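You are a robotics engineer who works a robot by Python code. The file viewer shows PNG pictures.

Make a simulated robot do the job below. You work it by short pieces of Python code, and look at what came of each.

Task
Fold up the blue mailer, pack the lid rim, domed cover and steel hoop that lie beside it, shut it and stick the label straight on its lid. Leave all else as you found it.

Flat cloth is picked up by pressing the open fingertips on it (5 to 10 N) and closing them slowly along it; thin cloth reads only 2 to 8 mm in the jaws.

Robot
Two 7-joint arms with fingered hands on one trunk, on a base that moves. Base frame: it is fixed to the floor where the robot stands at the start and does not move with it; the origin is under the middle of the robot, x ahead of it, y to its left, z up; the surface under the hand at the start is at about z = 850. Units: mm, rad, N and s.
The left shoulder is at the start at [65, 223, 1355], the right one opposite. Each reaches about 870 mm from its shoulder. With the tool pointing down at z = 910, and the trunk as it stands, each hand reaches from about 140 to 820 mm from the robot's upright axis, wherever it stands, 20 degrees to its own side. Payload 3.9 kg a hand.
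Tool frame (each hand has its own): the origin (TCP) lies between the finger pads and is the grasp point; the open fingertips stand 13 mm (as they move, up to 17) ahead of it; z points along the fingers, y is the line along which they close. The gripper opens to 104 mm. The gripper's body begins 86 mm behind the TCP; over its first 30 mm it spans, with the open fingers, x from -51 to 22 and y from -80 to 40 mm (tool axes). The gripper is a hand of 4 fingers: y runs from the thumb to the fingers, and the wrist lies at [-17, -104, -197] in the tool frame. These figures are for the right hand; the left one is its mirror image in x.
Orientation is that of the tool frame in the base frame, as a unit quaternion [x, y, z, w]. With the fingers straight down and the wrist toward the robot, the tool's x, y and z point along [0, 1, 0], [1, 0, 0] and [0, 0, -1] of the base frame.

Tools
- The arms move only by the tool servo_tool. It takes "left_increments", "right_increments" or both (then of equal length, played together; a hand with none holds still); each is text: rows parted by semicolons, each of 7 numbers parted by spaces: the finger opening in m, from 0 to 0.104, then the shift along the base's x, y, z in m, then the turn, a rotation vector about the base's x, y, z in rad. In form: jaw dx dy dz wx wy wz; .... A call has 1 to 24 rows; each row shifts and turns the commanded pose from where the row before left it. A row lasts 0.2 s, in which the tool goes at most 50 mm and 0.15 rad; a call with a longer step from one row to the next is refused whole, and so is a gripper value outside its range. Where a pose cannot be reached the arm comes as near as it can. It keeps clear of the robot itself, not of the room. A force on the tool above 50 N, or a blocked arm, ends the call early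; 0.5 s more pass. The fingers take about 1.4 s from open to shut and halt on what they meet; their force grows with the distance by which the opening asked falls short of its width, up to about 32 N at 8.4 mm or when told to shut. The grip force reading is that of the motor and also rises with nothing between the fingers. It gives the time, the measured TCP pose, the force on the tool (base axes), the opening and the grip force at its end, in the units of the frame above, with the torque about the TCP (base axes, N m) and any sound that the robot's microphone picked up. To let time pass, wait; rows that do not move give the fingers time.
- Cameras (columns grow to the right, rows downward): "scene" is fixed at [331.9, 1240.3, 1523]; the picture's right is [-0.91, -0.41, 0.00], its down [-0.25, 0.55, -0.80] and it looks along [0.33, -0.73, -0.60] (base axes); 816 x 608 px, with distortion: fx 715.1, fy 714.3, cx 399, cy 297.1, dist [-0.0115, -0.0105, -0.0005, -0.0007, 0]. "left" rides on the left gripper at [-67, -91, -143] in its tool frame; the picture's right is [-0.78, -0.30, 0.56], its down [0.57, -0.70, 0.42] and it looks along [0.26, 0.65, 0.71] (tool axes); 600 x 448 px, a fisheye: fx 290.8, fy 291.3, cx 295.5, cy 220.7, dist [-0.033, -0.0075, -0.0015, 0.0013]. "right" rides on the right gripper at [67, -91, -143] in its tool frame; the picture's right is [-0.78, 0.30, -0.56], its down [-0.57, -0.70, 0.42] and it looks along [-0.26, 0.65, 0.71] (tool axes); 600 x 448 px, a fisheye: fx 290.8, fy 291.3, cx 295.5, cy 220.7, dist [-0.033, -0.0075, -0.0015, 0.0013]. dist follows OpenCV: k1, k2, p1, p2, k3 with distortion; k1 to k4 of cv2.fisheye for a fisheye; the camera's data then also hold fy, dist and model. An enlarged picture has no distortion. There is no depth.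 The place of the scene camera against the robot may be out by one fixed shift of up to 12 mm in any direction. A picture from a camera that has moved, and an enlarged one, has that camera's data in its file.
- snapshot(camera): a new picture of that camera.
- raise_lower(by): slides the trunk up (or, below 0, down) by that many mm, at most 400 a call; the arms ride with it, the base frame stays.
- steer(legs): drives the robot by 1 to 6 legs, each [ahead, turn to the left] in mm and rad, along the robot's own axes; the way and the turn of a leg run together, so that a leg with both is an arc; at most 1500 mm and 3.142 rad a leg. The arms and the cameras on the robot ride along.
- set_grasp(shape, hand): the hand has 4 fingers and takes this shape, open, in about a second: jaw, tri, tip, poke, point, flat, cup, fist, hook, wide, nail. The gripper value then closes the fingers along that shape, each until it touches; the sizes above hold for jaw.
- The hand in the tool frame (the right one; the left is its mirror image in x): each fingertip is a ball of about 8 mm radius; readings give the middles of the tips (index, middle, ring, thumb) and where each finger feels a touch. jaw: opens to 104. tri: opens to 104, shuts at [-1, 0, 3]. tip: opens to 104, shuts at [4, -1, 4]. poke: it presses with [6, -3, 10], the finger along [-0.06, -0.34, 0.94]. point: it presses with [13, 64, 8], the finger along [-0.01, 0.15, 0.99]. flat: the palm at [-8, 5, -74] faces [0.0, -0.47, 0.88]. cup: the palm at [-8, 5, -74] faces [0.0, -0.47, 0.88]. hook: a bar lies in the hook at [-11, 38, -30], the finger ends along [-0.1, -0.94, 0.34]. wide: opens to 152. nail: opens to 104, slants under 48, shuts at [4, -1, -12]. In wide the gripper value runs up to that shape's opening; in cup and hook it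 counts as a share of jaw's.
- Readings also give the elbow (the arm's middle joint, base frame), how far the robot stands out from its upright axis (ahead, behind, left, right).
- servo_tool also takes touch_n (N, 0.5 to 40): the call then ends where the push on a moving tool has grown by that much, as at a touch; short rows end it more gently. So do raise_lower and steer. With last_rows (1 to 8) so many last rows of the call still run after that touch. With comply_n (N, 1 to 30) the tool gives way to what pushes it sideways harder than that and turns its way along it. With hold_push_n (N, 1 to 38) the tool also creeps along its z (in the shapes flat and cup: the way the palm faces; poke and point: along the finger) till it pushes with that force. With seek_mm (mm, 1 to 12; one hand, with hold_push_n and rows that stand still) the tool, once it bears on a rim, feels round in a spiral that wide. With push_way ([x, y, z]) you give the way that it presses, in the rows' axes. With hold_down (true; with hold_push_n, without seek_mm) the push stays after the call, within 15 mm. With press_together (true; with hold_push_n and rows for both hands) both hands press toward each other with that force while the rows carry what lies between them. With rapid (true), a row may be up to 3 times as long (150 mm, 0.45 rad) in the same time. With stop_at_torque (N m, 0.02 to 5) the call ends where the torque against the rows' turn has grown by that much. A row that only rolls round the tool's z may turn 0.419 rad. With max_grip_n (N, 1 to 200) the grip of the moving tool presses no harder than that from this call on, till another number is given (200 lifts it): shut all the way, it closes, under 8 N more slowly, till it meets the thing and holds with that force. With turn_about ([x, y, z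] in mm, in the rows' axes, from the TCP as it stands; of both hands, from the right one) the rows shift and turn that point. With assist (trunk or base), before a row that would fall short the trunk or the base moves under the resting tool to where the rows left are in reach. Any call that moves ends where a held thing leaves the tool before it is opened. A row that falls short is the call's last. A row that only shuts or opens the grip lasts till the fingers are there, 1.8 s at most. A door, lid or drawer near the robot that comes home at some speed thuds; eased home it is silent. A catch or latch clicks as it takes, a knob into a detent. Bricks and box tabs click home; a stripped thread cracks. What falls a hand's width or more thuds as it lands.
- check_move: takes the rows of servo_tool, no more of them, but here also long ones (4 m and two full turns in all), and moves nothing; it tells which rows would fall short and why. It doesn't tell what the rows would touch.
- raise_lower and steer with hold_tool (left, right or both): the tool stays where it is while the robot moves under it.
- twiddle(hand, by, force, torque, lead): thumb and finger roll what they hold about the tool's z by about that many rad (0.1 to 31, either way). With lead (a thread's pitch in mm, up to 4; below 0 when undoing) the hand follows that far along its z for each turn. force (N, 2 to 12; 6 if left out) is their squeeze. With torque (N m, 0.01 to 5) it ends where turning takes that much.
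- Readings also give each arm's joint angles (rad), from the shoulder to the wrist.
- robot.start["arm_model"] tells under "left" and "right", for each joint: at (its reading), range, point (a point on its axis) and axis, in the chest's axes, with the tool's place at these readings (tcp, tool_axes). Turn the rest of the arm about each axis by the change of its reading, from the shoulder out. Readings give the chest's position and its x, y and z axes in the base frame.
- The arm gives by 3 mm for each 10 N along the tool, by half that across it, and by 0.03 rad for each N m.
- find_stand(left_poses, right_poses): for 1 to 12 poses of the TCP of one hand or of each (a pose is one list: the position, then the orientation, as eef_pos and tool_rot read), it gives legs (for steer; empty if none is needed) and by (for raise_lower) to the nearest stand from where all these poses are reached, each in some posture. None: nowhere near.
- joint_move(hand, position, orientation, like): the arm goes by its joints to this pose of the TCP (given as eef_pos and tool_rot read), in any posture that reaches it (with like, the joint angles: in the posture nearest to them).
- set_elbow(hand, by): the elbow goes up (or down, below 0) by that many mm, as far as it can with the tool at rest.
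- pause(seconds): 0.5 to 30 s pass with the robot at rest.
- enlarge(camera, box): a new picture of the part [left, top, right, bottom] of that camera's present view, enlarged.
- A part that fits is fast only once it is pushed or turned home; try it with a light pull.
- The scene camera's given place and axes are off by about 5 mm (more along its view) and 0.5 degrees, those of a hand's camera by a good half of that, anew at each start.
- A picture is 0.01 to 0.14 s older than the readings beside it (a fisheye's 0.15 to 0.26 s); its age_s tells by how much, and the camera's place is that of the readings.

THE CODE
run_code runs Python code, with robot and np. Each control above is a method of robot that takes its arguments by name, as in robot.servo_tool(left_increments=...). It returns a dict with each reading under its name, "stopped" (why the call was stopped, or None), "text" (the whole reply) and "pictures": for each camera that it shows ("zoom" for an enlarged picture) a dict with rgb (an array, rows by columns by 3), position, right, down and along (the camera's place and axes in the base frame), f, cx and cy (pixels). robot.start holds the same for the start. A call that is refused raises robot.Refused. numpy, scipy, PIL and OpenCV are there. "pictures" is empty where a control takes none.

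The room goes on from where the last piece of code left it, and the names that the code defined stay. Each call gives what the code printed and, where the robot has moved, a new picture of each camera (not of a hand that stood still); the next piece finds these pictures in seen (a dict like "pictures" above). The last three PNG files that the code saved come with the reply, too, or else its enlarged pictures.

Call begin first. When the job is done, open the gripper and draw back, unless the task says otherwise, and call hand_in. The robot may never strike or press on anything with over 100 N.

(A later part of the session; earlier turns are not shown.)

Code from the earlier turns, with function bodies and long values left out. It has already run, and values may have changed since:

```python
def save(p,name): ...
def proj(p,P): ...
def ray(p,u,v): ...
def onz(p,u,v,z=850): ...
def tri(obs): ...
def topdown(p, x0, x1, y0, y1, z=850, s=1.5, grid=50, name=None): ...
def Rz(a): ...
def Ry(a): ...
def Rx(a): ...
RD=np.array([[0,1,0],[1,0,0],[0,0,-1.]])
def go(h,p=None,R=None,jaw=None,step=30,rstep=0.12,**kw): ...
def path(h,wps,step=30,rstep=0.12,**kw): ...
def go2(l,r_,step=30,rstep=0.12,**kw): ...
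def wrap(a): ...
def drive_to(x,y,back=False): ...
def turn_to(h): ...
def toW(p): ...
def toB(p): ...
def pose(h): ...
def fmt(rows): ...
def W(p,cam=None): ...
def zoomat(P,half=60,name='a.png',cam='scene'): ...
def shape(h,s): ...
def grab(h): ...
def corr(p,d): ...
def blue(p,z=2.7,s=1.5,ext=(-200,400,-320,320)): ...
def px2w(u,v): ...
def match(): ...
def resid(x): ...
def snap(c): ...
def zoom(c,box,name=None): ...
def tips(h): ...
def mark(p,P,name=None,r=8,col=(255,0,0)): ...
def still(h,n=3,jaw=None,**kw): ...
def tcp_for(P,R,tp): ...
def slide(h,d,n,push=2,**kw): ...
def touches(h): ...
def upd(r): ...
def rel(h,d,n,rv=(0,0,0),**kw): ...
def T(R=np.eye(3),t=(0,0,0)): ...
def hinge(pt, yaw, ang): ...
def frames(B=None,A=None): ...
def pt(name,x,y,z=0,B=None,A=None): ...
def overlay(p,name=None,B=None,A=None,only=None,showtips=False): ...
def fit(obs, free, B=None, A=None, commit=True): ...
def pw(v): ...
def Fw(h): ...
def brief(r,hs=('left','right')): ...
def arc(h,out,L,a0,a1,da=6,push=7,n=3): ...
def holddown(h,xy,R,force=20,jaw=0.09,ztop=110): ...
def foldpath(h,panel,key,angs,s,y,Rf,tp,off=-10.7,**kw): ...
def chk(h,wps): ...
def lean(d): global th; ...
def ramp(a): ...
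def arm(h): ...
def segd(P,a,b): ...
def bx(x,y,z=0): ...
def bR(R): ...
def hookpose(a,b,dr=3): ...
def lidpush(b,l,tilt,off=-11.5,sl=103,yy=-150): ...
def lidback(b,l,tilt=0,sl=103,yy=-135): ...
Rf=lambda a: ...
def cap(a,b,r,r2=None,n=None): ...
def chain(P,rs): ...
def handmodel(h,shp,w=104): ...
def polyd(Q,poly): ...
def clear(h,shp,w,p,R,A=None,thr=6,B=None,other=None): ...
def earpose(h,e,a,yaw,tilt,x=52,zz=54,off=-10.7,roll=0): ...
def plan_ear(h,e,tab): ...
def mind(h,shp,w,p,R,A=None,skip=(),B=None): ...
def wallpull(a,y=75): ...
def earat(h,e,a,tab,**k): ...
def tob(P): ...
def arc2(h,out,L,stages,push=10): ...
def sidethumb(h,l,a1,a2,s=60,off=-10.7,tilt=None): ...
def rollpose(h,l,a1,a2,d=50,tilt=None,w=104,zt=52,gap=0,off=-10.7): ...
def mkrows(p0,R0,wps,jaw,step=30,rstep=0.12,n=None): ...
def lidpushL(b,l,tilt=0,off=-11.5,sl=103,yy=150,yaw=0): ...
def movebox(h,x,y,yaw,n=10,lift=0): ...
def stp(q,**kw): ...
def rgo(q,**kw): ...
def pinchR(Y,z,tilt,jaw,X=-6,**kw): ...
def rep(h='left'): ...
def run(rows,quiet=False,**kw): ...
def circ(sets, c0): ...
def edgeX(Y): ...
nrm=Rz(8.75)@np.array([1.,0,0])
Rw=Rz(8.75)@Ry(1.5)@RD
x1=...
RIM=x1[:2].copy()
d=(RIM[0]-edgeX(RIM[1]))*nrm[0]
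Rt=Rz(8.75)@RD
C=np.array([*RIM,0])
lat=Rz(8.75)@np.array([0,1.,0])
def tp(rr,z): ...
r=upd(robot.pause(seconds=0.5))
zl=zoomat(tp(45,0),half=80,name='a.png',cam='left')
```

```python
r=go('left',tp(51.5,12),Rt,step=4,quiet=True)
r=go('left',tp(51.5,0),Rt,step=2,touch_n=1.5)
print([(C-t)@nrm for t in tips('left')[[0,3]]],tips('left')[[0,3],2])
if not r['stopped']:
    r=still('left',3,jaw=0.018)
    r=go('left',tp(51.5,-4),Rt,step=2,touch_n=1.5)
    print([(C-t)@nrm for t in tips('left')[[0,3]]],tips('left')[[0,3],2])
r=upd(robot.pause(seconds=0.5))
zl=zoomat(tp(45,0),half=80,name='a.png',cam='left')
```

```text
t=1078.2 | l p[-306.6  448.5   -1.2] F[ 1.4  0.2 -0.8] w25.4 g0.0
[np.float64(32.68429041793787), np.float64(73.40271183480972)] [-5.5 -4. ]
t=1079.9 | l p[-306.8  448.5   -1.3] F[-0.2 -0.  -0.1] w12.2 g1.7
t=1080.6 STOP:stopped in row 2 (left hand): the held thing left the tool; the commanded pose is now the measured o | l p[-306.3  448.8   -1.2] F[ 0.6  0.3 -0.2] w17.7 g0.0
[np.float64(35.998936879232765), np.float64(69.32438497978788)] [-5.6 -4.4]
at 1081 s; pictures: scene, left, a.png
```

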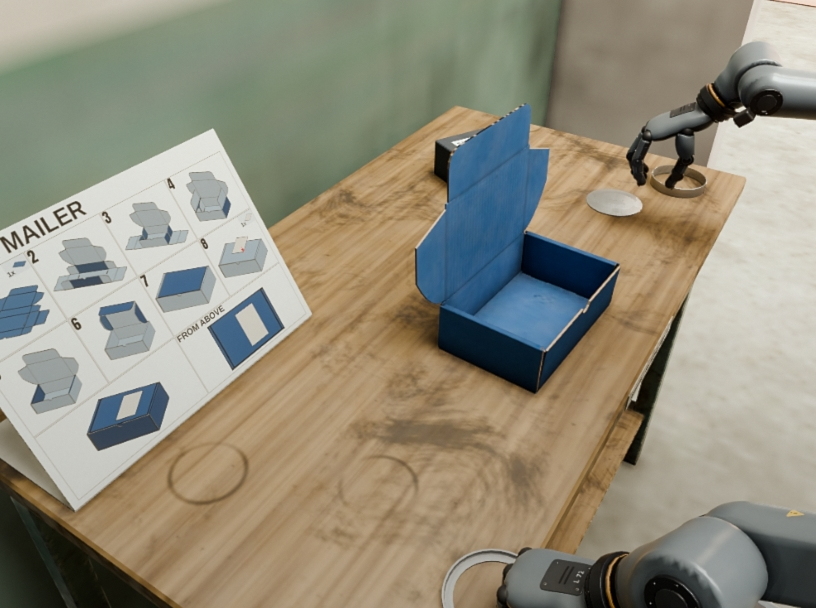

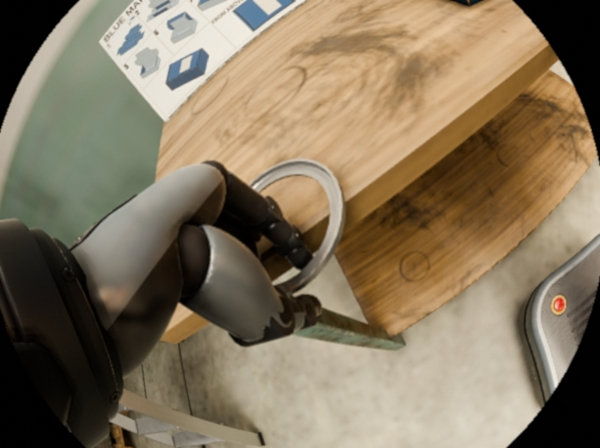

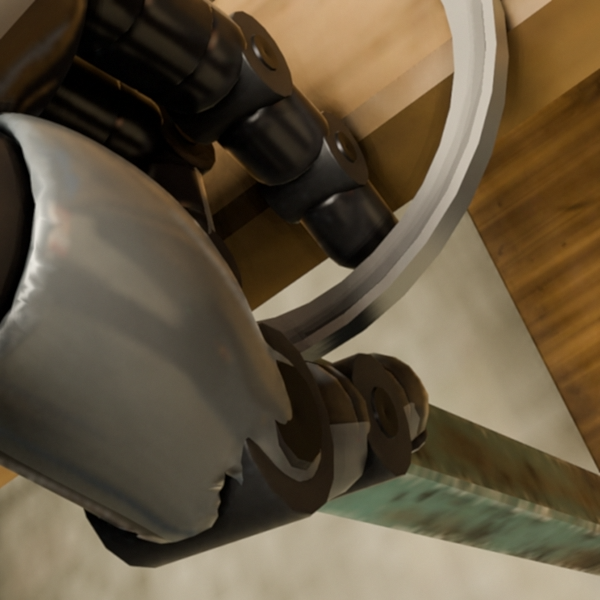

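```python
r=go('left',tp(50.5,-3.5),Rt,step=1.5,touch_n=2)
r=still('left',4,jaw=0.0,max_grip_n=14)
print(r['left_fingertips'])
r=upd(robot.pause(seconds=1)); brief(r,('left',))
zl=zoomat(tp(35,0),half=100,name='a.png',cam='left')
```

```text
t=1082.0 | l p[-304.8  448.8   -2.5] F[-1.5 -0.6  0.2] w17.7 g0.1
t=1084.2 | l p[-304.5  448.9   -2.3] F[-0.   0.2 -0. ] w2.4 g13.4 touch I[-301.   442.4   10.1]
[[-6.7, 1.2, 1.8], [10.6, -3.2, -56.6], [30.1, -5.6, -63.0], [1.3, -7.1, 1.0]]
t=1085.2 | l p[-304.5  448.9   -2.3] F[ 0.3  0.4 -0.1] w2.0 g13.6 touch I[-300.8  442.4    9.6]
at 1085 s; pictures: scene, left, a.png
```

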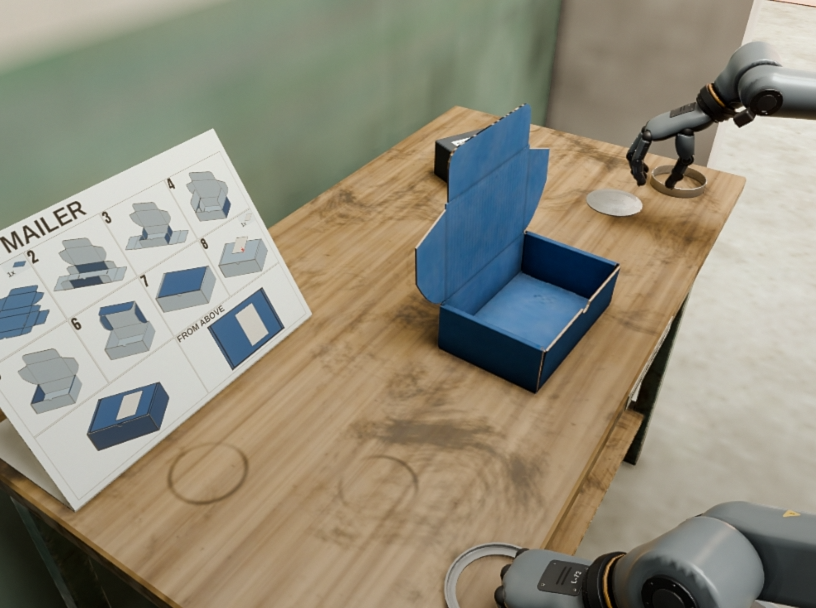

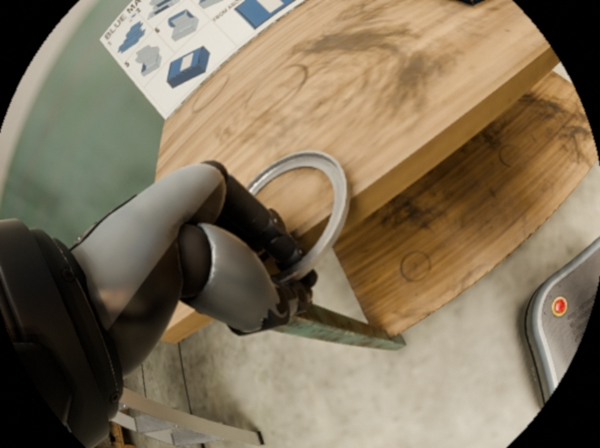

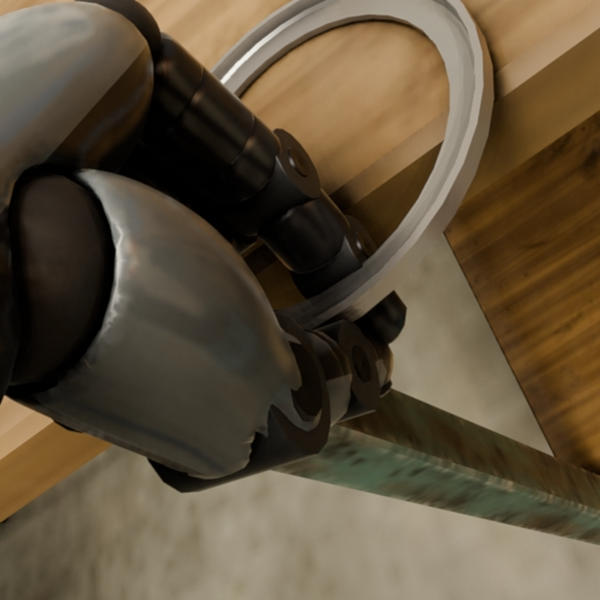

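```python
p0,_=pose('left'); L=100; th0=np.radians(7)
wps=[]
for a in np.radians([15,25,35,45,55,65,75,84]):
    wps.append((p0+nrm*L*(np.cos(th0)-np.cos(a))+[0,0,L*(np.sin(a)-np.sin(th0))],Rt,None))
r=path('left',wps,step=8)
r=upd(robot.pause(seconds=0.5)); brief(r,('left',))
if not r['stopped']:
    r=rel('left',[0,0,25],6)
r=upd(robot.pause(seconds=1.5)); brief(r,('left',))
zs=zoomat(pose('left')[0]-[0,0,40],half=90,name='b.png',cam='scene')
```

```text
t=1089.4 STOP:stopped in row 20 (left hand): the held thing left the tool; the commanded pose is now the measured  | l p[-244.7  458.7   79.8] F[-0.3  1.3 -0.6] w1.2 g14.0
t=1090.0 | l p[-242.7  459.8   78.1] F[-0.1 -0.1 -0.1] w1.2 g13.7
t=1091.5 | l p[-244.5  459.6  104.3] F[ 0.3 -0.6 -0.2] w0.1 g14.3 touch I[-239.8  455.5  121.6]
t=1093.0 | l p[-244.4  459.7  103.9] F[ 0.  -0.3 -0.8] w0.1 g14.0 touch I[-240.   456.2  121.4]
at 1093 s; pictures: scene, left, b.png
```

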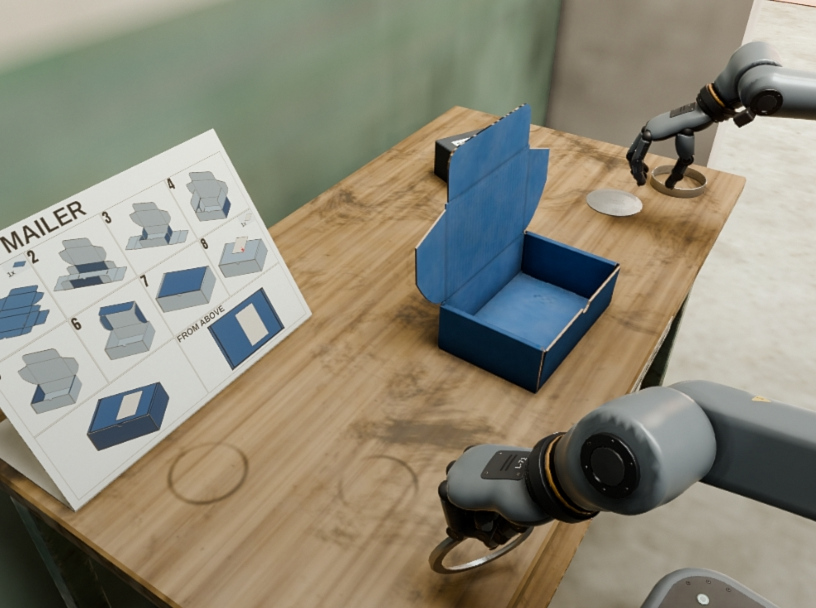

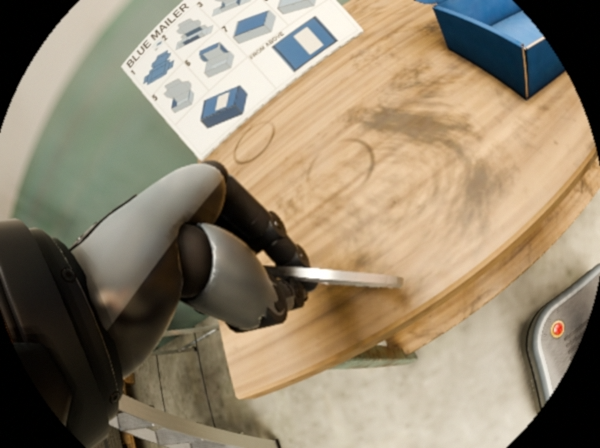

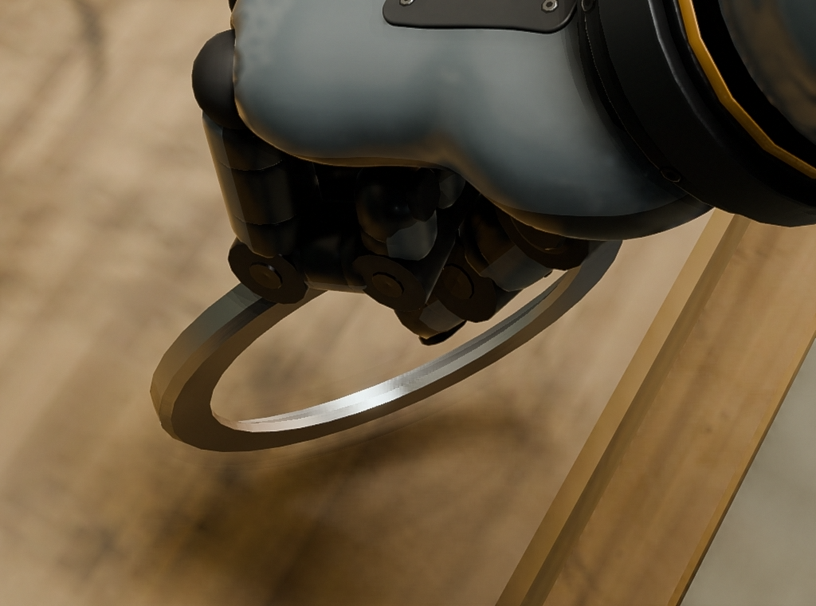

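```python
def goS(h,p,R,tries=4,**kw):
    for i in range(tries):
        r=go(h,p,R,**kw)
        if not (r['stopped'] and 'held thing' in r['stopped']): break
    return r
Rq=bR(Rz(-35)@RD)
print(clear('left','nail',5,bx(3,-62,175),Rq,thr=12),'|',clear('left','nail',5,bx(3,-62,85),Rq,thr=12),'|',clear('left','nail',5,bx(3,38,5),Rq,thr=12))
w1=np.array([-170,400,150.]);w2=bx(-10,200,178);w3=bx(3,-62,178)
chk('left',[(w1,Rz(0)@RD),(w2,Rq),(w3,Rq),(bx(3,-62,85),Rq),(bx(3,38,16),Rq)])
r=goS('left',w1,Rz(0)@RD,step=12,rstep=0.05)
if not r['stopped']: r=goS('left',w2,Rq,step=12,rstep=0.05)
if not r['stopped']: r=goS('left',w3,Rq,step=12,rstep=0.05)
r=upd(robot.pause(seconds=2)); brief(r,('left',))
r=goS('right',bx(-60,-260,170),bR(Rz(60)@RD),quiet=True)
r=upd(robot.pause(seconds=0.5))
zr=zoomat(bx(0,-50,90),half=110,name='a.png',cam='right')
zs=zoomat(bx(0,-50,90),half=110,name='b.png',cam='scene')
```

```text
|  | I-table 9, I-base 6, T-table 10, T-base 7
every row is in reach
left fingertips at the last pose, as now bent (base frame): [[513.0, 423.0, 865.0], [525.0, 436.0, 922.0], [538.0, 451.0, 930.0], [519.0, 431.0, 866.0]]
t=1095.3 | l p[-168.2  399.9  150. ] F[ 0.5 -0.5 -0.7] w0.0 g14.6 touch I[-164.3  395.9  168. ]
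t=1098.8 | l p[-66.4 258.9 178.5] F[-0.4  0.2 -0.7] w0.0 g14.3 touch I[-64.1 253.  196.3] T[-72.7 258.  197.7]
t=1103.7 | l p[-23.6  -0.4 177.8] F[ 0.7 -0.3 -1. ] w0.0 g14.4 touch I[-21.9  -5.7 197.3] T[-29.7  -0.2 197.9]
t=1105.7 | l p[-23.8  -0.2 177.8] F[ 0.  -0.1 -0.5] w0.1 g14.5 touch I[-23.7  -4.4 195.6] T[-29.9  -0.9 197.9]
at 1108 s; pictures: scene, right, left, a.png, b.png
```

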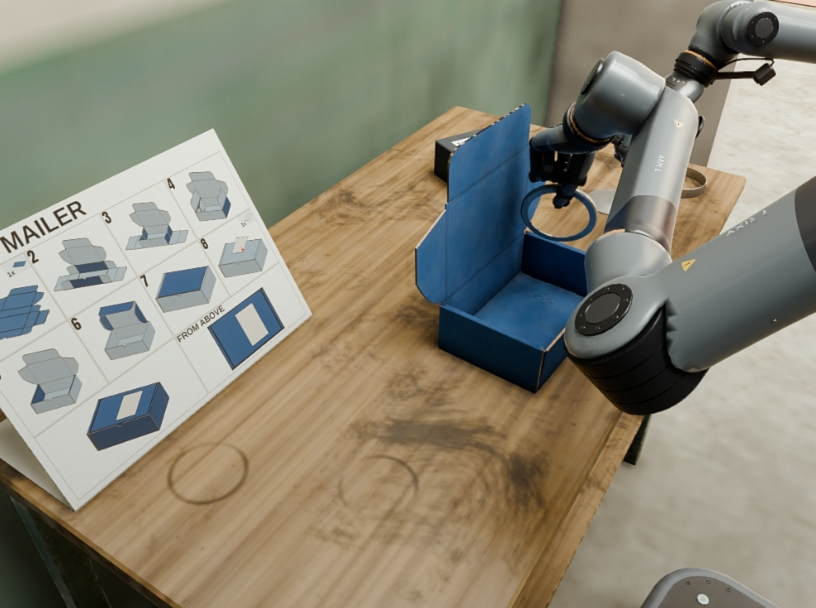

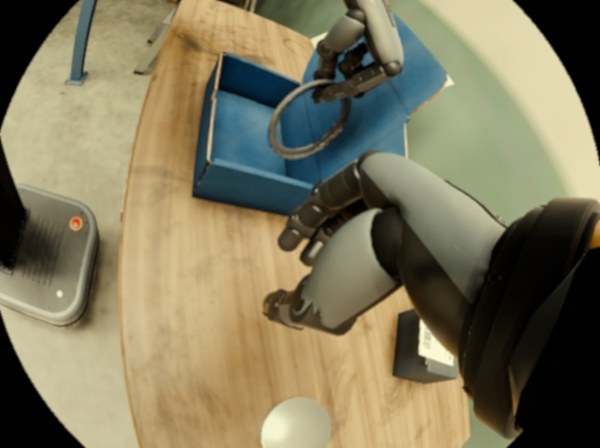

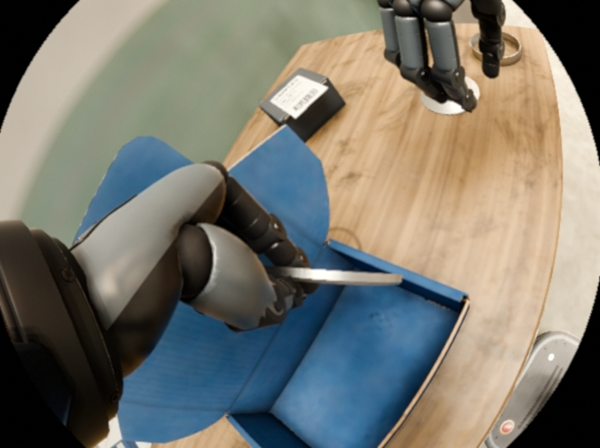

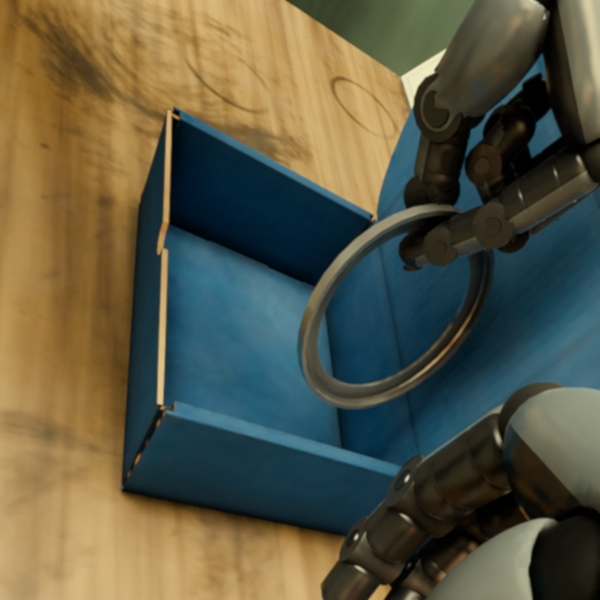

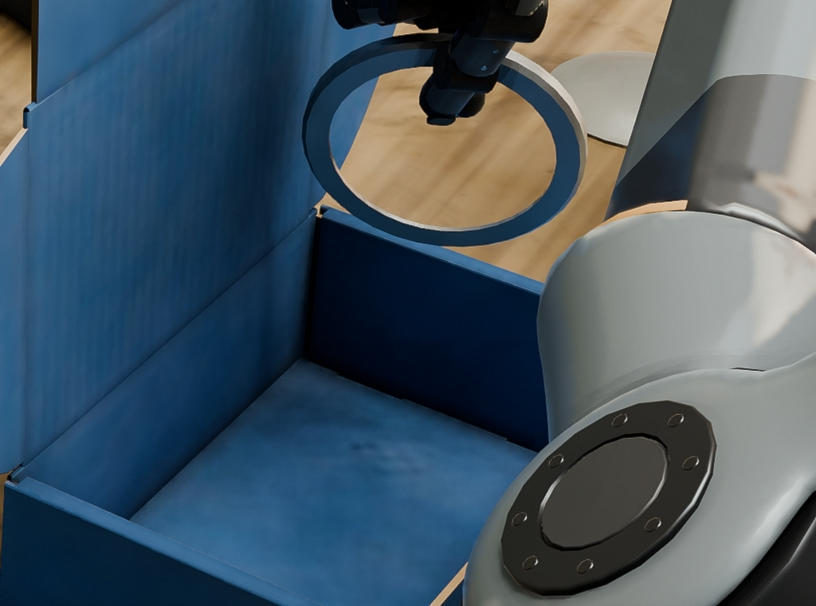

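```python
r=goS('left',bx(4,-62,110),Rq,step=10)
r=goS('left',bx(4,-62,84),Rq,step=4)
for a in (80,68,55):
    a_=np.radians(a)
    r=goS('left',bx(4,-62+96*np.cos(a_),2.7+96*np.sin(a_)-18),Rq,step=6,quiet=True)
    if r['stopped']: break
r=upd(robot.pause(seconds=0.5)); brief(r,('left',))
zr=zoomat(bx(0,-20,40),half=90,name='a.png',cam='right')
zs=zoomat(bx(0,-20,40),half=110,name='b.png',cam='scene')
```

```text
t=1109.7 | l p[-20.1   0.1 110.2] F[-0.2 -0.4 -0.2] w0.1 g14.2 touch I[-19.9  -4.6 129. ] T[-25.6  -0.6 130.9]
t=1111.5 | l p[-24.   -0.9  84.4] F[-0.4  0.2 -1. ] w0.1 g14.1 touch I[-25.3  -5.2 101.3] T[-30.3  -0.6 105.3]
t=1115.6 | l p[-28.4  54.   62.3] F[-0.2  0.  -0.4] w0.1 g13.8 touch I[-28.7  49.2  80.2] T[-33.7  54.9  87.7]
at 1116 s; pictures: scene, left, a.png, b.png
```

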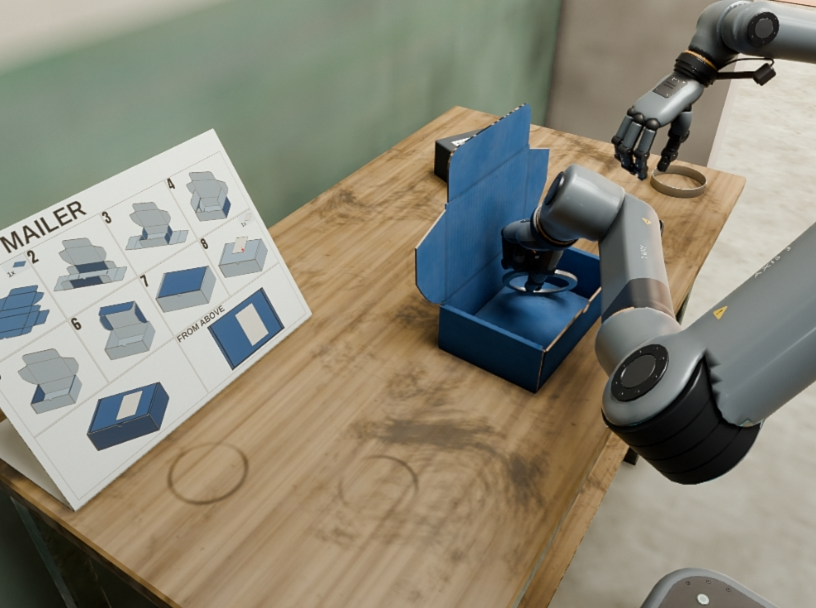

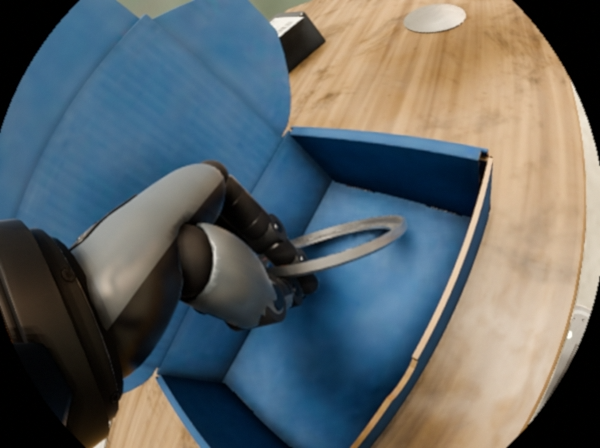

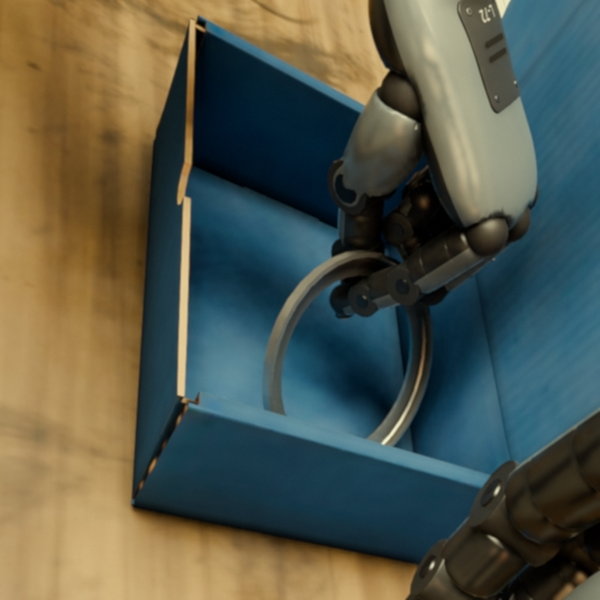

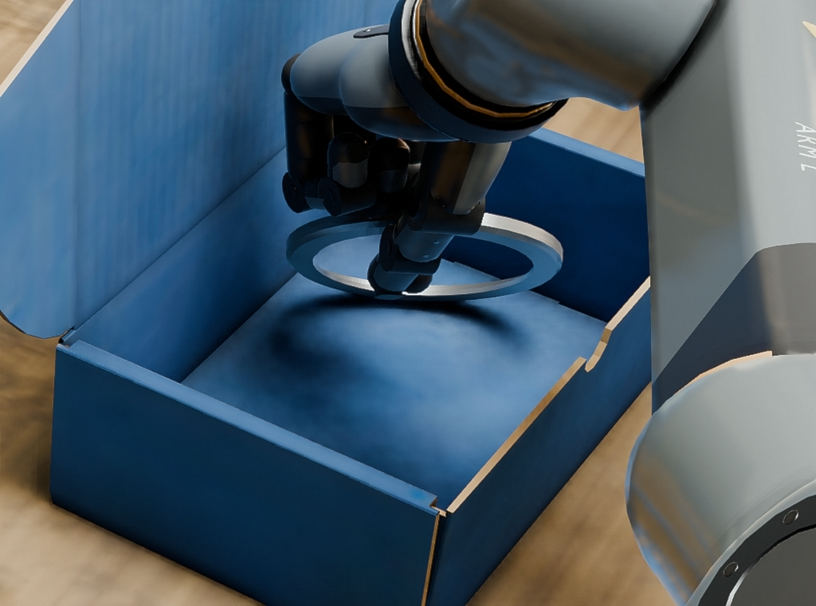

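```python
for a in (43,31,20):
    a_=np.radians(a)
    r=goS('left',bx(4,-62+96*np.cos(a_),max(17.5,2.7+96*np.sin(a_)-18)),Rq,step=5)
    if r['stopped'] or np.linalg.norm(Fw('left'))>4: break
r=upd(robot.pause(seconds=0.5)); brief(r,('left',))
zs=zoomat(bx(0,0,20),half=110,name='b.png',cam='scene')
```

```text
t=1117.1 | l p[-30.9  72.   49.1] F[-0.  -0.3 -0.4] w0.1 g14.5 touch I[-31.6  67.5  68.1] T[-38.2  72.9  74.4]
t=1118.2 | l p[-31.8  81.2  37. ] F[0.8 0.6 0.9] w0.1 g14.0 touch I[-31.   76.6  59.1] T[-39.2  82.6  64.7]
t=1119.5 | l p[-33.9  89.8  16.8] F[-0.2 -0.1 -0.5] w0.1 g14.0 touch I[-31.8  85.7  39.1] M[-24.5  96.2  45.1] T[-40.8  91.1  43. ]
t=1120.0 | l p[-34.   89.6  17.1] F[-0.3 -0.1 -0.2] w0.1 g14.2 touch I[-31.6  85.4  39. ] M[-24.5  95.8  45.1] T[-41.1  91.4  43.4]
at 1120 s; pictures: scene, left, b.png
```

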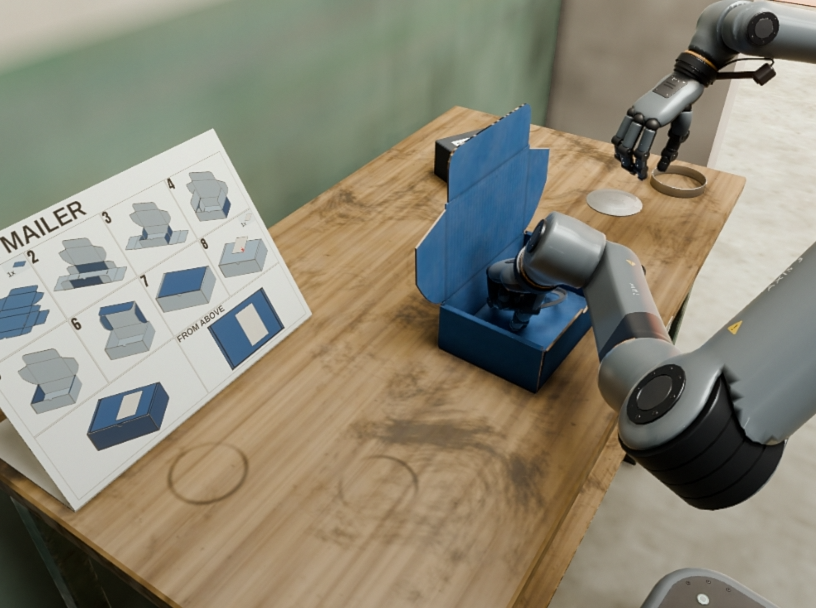

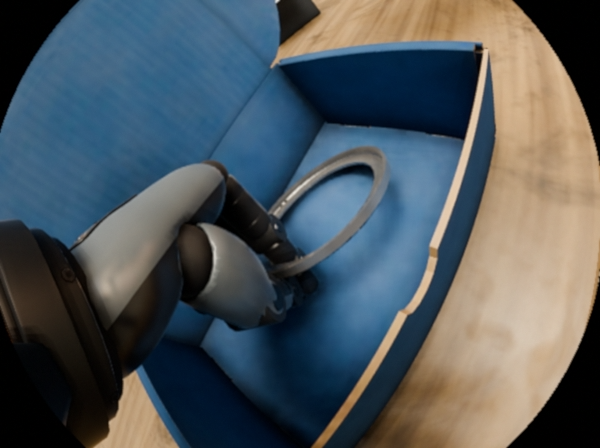

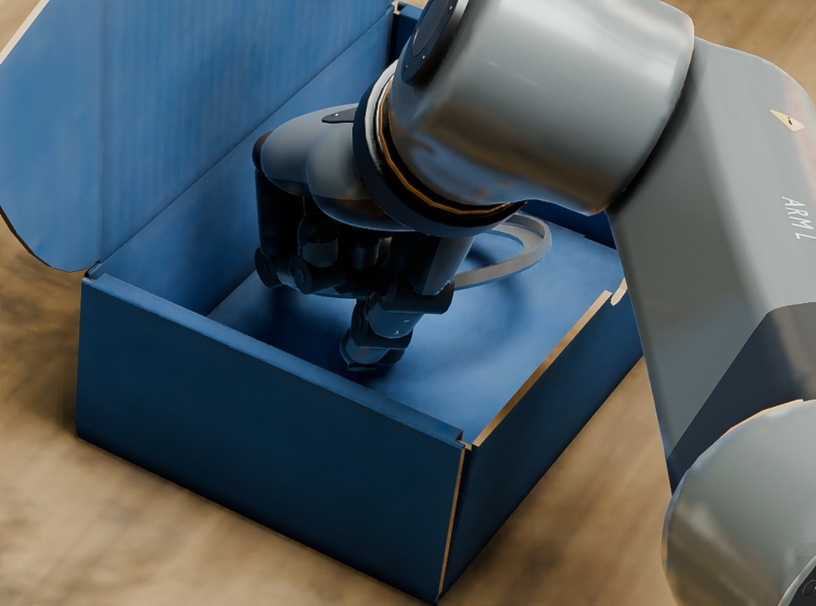

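```python
for j in (0.006,0.012,0.02,0.028):
    r=still('left',3,jaw=j,quiet=True)
brief(r,('left',))
r=rel('left',[0,0,25],5)
pl=snap('left'); save(pl,'a.png')
r=rel('left',[0,0,85],5)
r=go('left',bx(-60,200,150),bR(Rz(-40)@RD),quiet=True)
r=upd(robot.pause(seconds=0.5))
zl=zoomat(bx(0,0,5),half=110,name='b.png',cam='left')
```

```text
t=1125.0 | l p[-33.9  89.6  17.1] F[0.3 0.2 0.2] w26.6 g0.1
t=1126.5 | l p[-33.   90.6  42.2] F[-0.5 -0.1 -0.2] w26.6 g0.1
t=1128.0 | l p[-31.5  90.5 127.6] F[-0.2  0.   0. ] w26.6 g0.0
at 1130 s; pictures: scene, left, a.png, b.png
```

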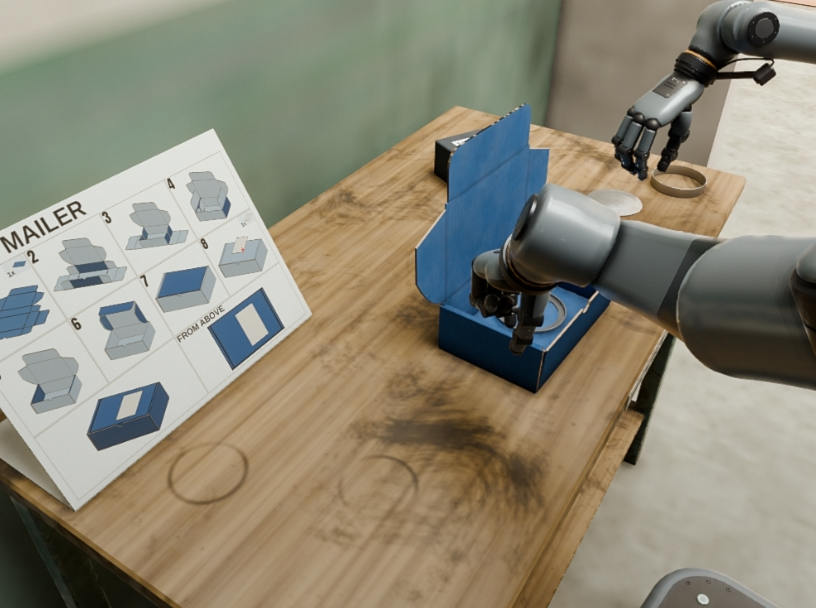

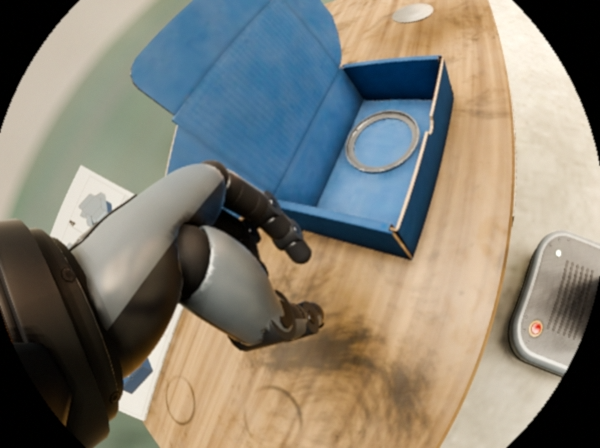

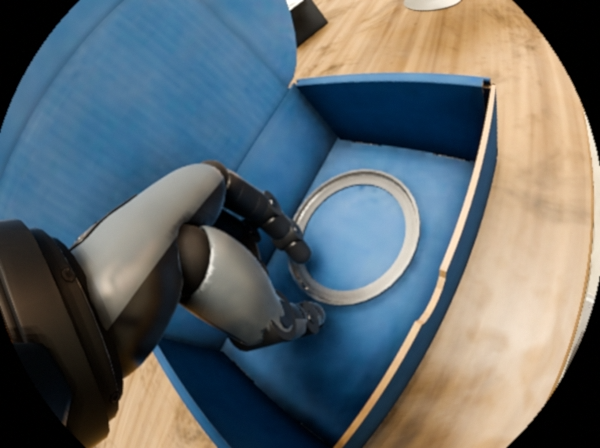

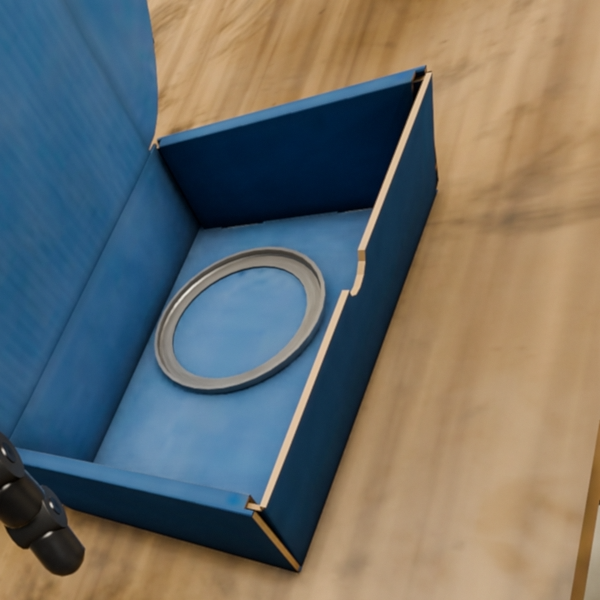

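```python
x=circ([(zl,[(262,247),(325,295),(215,391),(155,340),(190,280),(295,352)],54,9.0)],bx(10,-10,0)[:2]); RIMB=tob([*x[:2],0]); print(RIMB)
r=go('right',[10,-425,70],Rz(-5)@RD,jaw=0.0,quiet=True)
r=upd(robot.pause(seconds=1))
zr=zoomat([40,-347,5],half=85,name='a.png',cam='right')
zs=zoomat([40,-347,5],half=45,name='b.png',cam='scene')
```

```text
[-23.4  39.6  55.3] rms 0.38898883523471967
[  7.6 -23.1   0. ]
at 1135 s; pictures: scene, right, a.png, b.png
```

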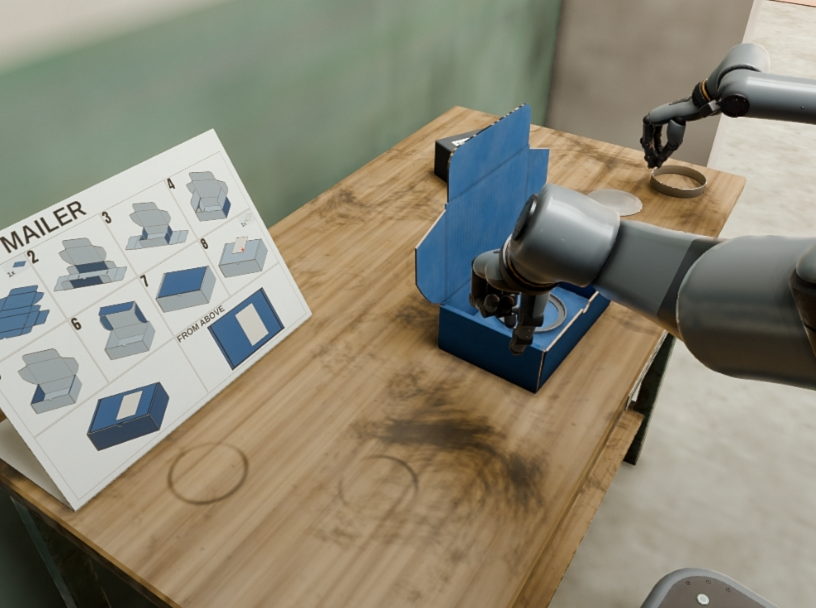

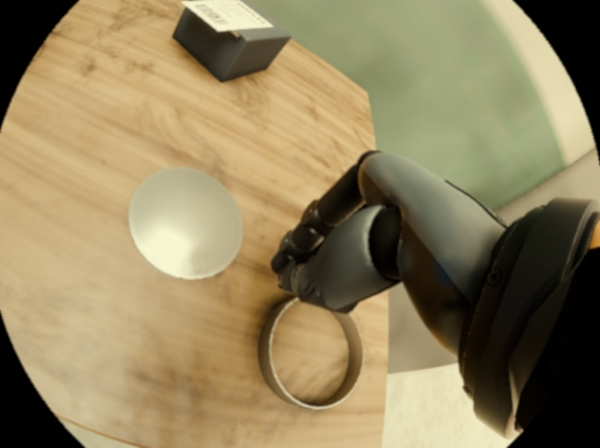

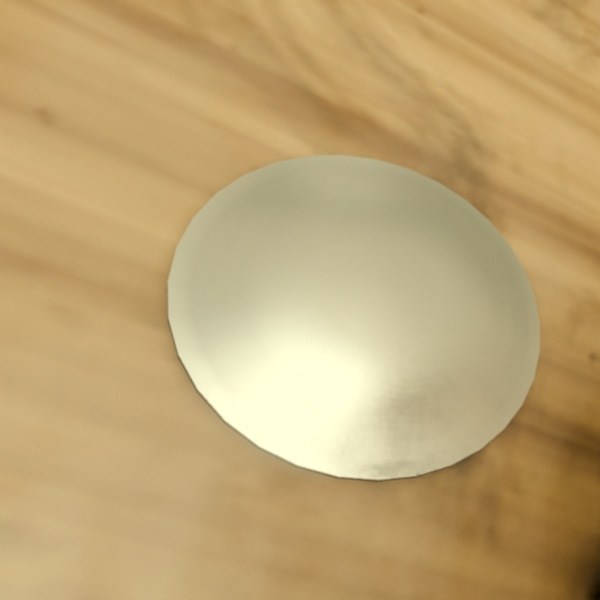

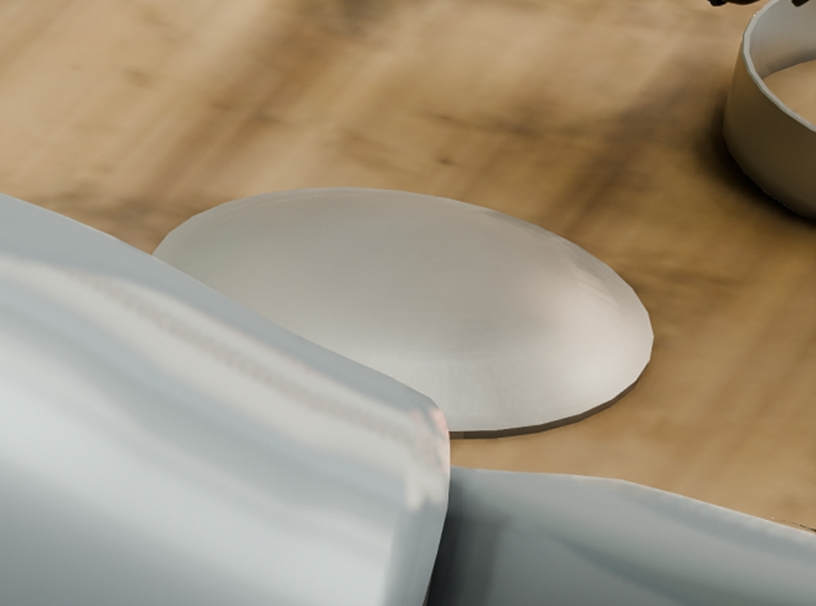

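```python
x=circ([(zr,[(168,290),(325,154),(540,335),(375,479),(215,405),(215,195),(465,200),(495,435)],51.5,2.0)],(40,-347)); DOME=x[:2].copy(); RDM=x[2]
x2=circ([(zs,[(653,340),(500,430),(600,404),(630,285)],51.5,2.0)],(40,-347))
pr=snap('right')
xh=circ([(pr,[(269,350),(312,407),(362,360),(290,298),(345,395),(280,385)],52,20.0)],(-30,-500))
print(onz(pr,62,417,0),onz(pr,150,447,0),edgeX(-300))
for th in (60,70,80,90):
    Rg=Rz(8.75)@Ry(-th)@RD; pg=np.array([edgeX(-330)-18,-330,6])
    print(th,'wrist',pg+Rg@np.array([-17,-104,-197]))
    chk('right',[(np.array([-130,-340,90.]),Rz(8.75)@Ry(-30)@RD),(pg+[-50,0,20],Rg),(pg,Rg)])
```

```text
[  45.5 -352.9   51.7] rms 0.2225481069481321
[  45.3 -351.1   52.5] rms 0.04860757508352722
[ -13.3 -497.4   51.6] rms 0.6478720799899355
[-149.3 -326.5    0. ] [-138.5 -392.8   -0. ] -153.76
60 wrist [-384.6 -380.7   14.4]
every row is in reach
right fingertips at the last pose, as now bent (base frame): [[271.0, 62.0, 857.0], [268.0, 44.0, 858.0], [263.0, 26.0, 859.0], [265.0, 55.0, 854.0]]
70 wrist [-382.7 -380.4  -24.4]
every row is in reach
right fingertips at the last pose, as now bent (base frame): [[271.0, 62.0, 858.0], [268.0, 44.0, 859.0], [262.0, 26.0, 860.0], [265.0, 55.0, 854.0]]
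80 wrist [-374.2 -379.1  -62.2]
every row is in reach
right fingertips at the last pose, as now bent (base frame): [[271.0, 62.0, 859.0], [267.0, 44.0, 859.0], [262.0, 26.0, 860.0], [266.0, 55.0, 854.0]]
90 wrist [-359.3 -376.8  -98. ]
every row is in reach
right fingertips at the last pose, as now bent (base frame): [[270.0, 62.0, 860.0], [266.0, 45.0, 860.0], [261.0, 26.0, 860.0], [266.0, 55.0, 854.0]]
at 1135 s; pictures: scene
```

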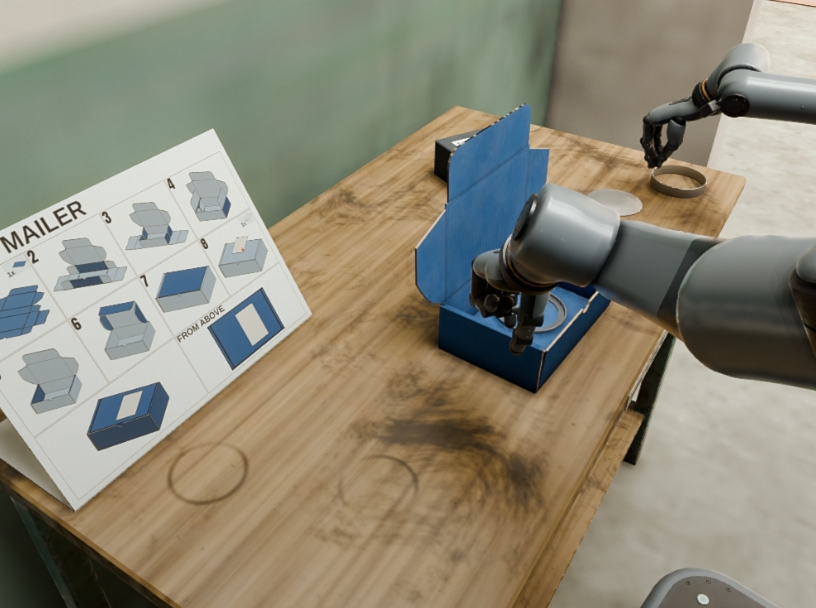

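```python
r=go('left',bx(-60,300,150),bR(Rz(-40)@RD),quiet=True)
Rw=Rz(8.75)@Ry(1.0)@RD
r=go('right',[DOME[0],DOME[1],70],Rw,quiet=True)
shape('right','wide')
r=still('right',5,jaw=0.124,quiet=True); r=still('right',2,quiet=True); print(r['right_fingertips'])
r=go('right',[DOME[0]+1,DOME[1],14],Rw,step=10,quiet=True)
r=go('right',[DOME[0]+1,DOME[1],0],Rw,step=2,touch_n=2)
print(tips('right'))
r=rel('right',[0,0,0.7],1,quiet=True)
r=rel('right',-nrm*70,8)
r=upd(robot.pause(seconds=0.5)); print(tips('right'))
zr=zoomat([DOME[0]-60,DOME[1],5],half=130,name='a.png',cam='right')
zs=zoomat([DOME[0]-60,DOME[1],5],half=60,name='b.png',cam='scene')
```

```text
right wide [[14.3, 81.1, -13.0], [-11.0, 81.8, -11.6], [-37.2, 77.8, -12.0], [0.2, -77.0, -6.8]] 142.5 None
[[12.8, 69.2, -4.4], [-10.7, 69.0, -2.0], [-36.7, 69.6, -4.2], [-0.1, -70.0, -3.6]]
t=1144.3 STOP:stopped in row 7 (right hand): the force on the tool changed by as much as was asked; the commanded  | r p[  46.5 -351.7    7.7] F[-1.1  1.  -0.2] w125.1 g0.2
[[ 113.  -328.6   11. ]
 [ 117.2 -352.4    9.2]
 [ 120.8 -377.5   10.8]
 [ -22.7 -362.3   12.4]]
t=1146.7 | r p[ -22.5 -362.3    9. ] F[1.4 0.3 2.5] w124.4 g0.1 touch M[  51.5 -358.4    1.6]
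[[  43.6 -339.4   12.9]
 [  47.8 -363.3   10.4]
 [  51.4 -388.2   12.7]
 [ -92.1 -373.1   13.3]]
at 1147 s; pictures: scene, right, left, a.png, b.png
```

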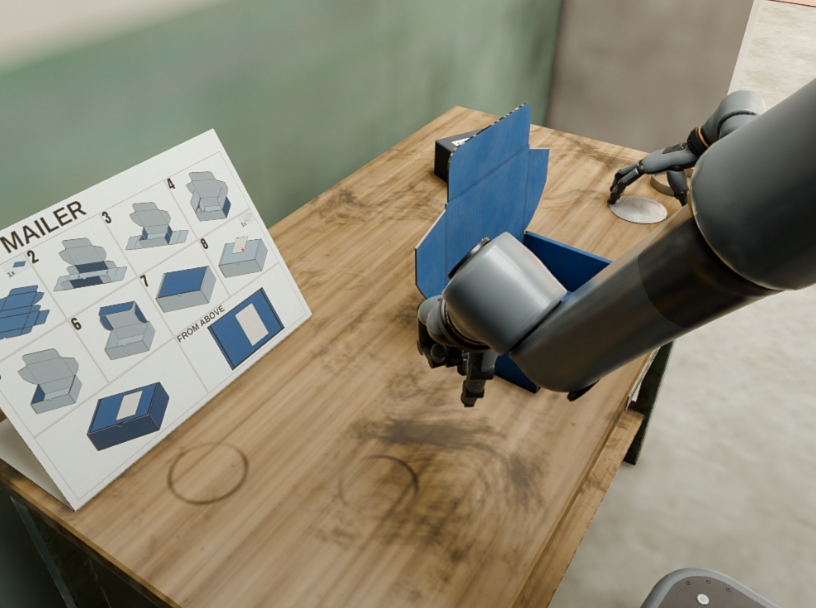

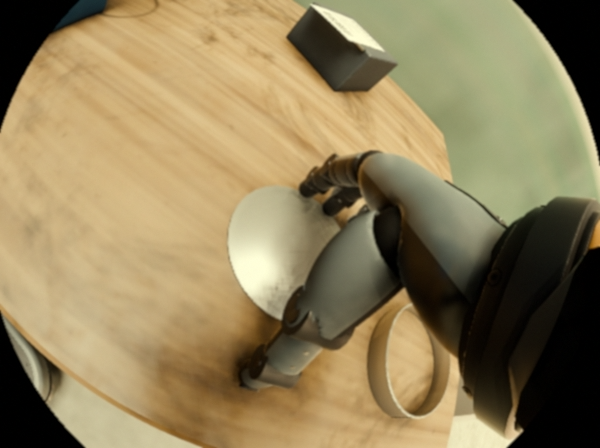

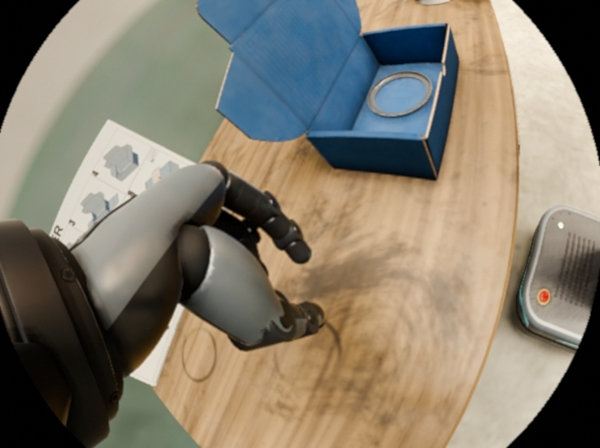

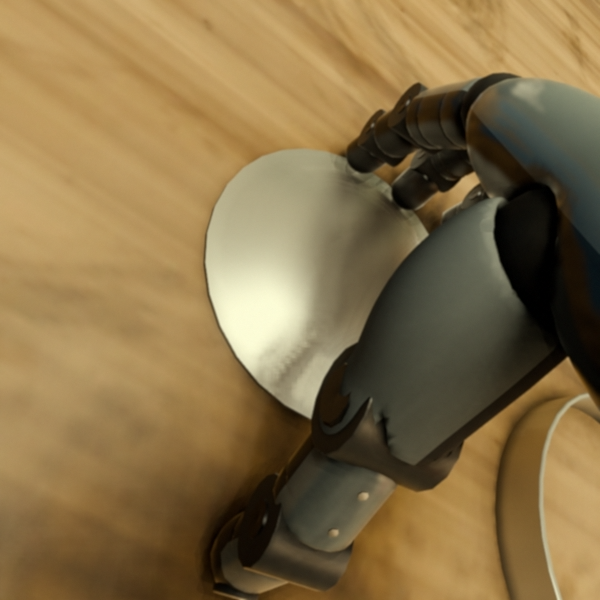

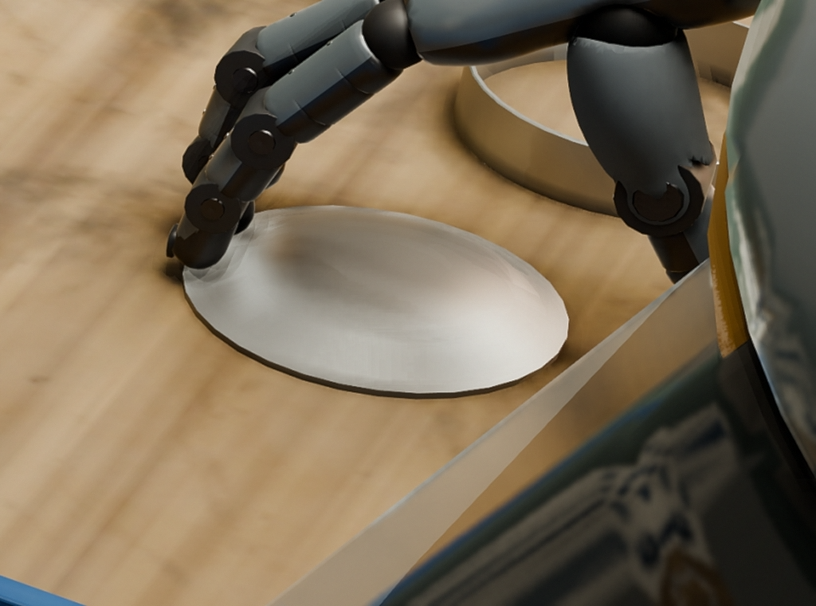

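```python
x=circ([(zr,[(205,265),(295,149),(240,360),(310,418),(235,175),(340,153)],51.5,2.0)],(0,-360)); print(x[:2]-pose('right')[0][:2])
r=slide('right',-nrm*90,12,push=2.5)
r=upd(robot.pause(seconds=0.5)); print(tips('right'))
zr=zoomat(pose('right')[0]+[-10,0,-5],half=140,name='a.png',cam='right')
```

```text
[   0.3 -362.3   52.4] rms 0.4166007536595713
[23.2  0.2]
t=1150.0 | r p[-111.7 -375.2    8.2] F[ 1.4 -0.2  3.3] w124.3 g0.1 touch M[ -38.4 -371.1    1.4]
[[ -45.  -352.2   11.9]
 [ -40.8 -376.2    9.4]
 [ -37.2 -401.1   11.8]
 [-180.7 -385.9   12.5]]
at 1151 s; pictures: scene, right, a.png
```

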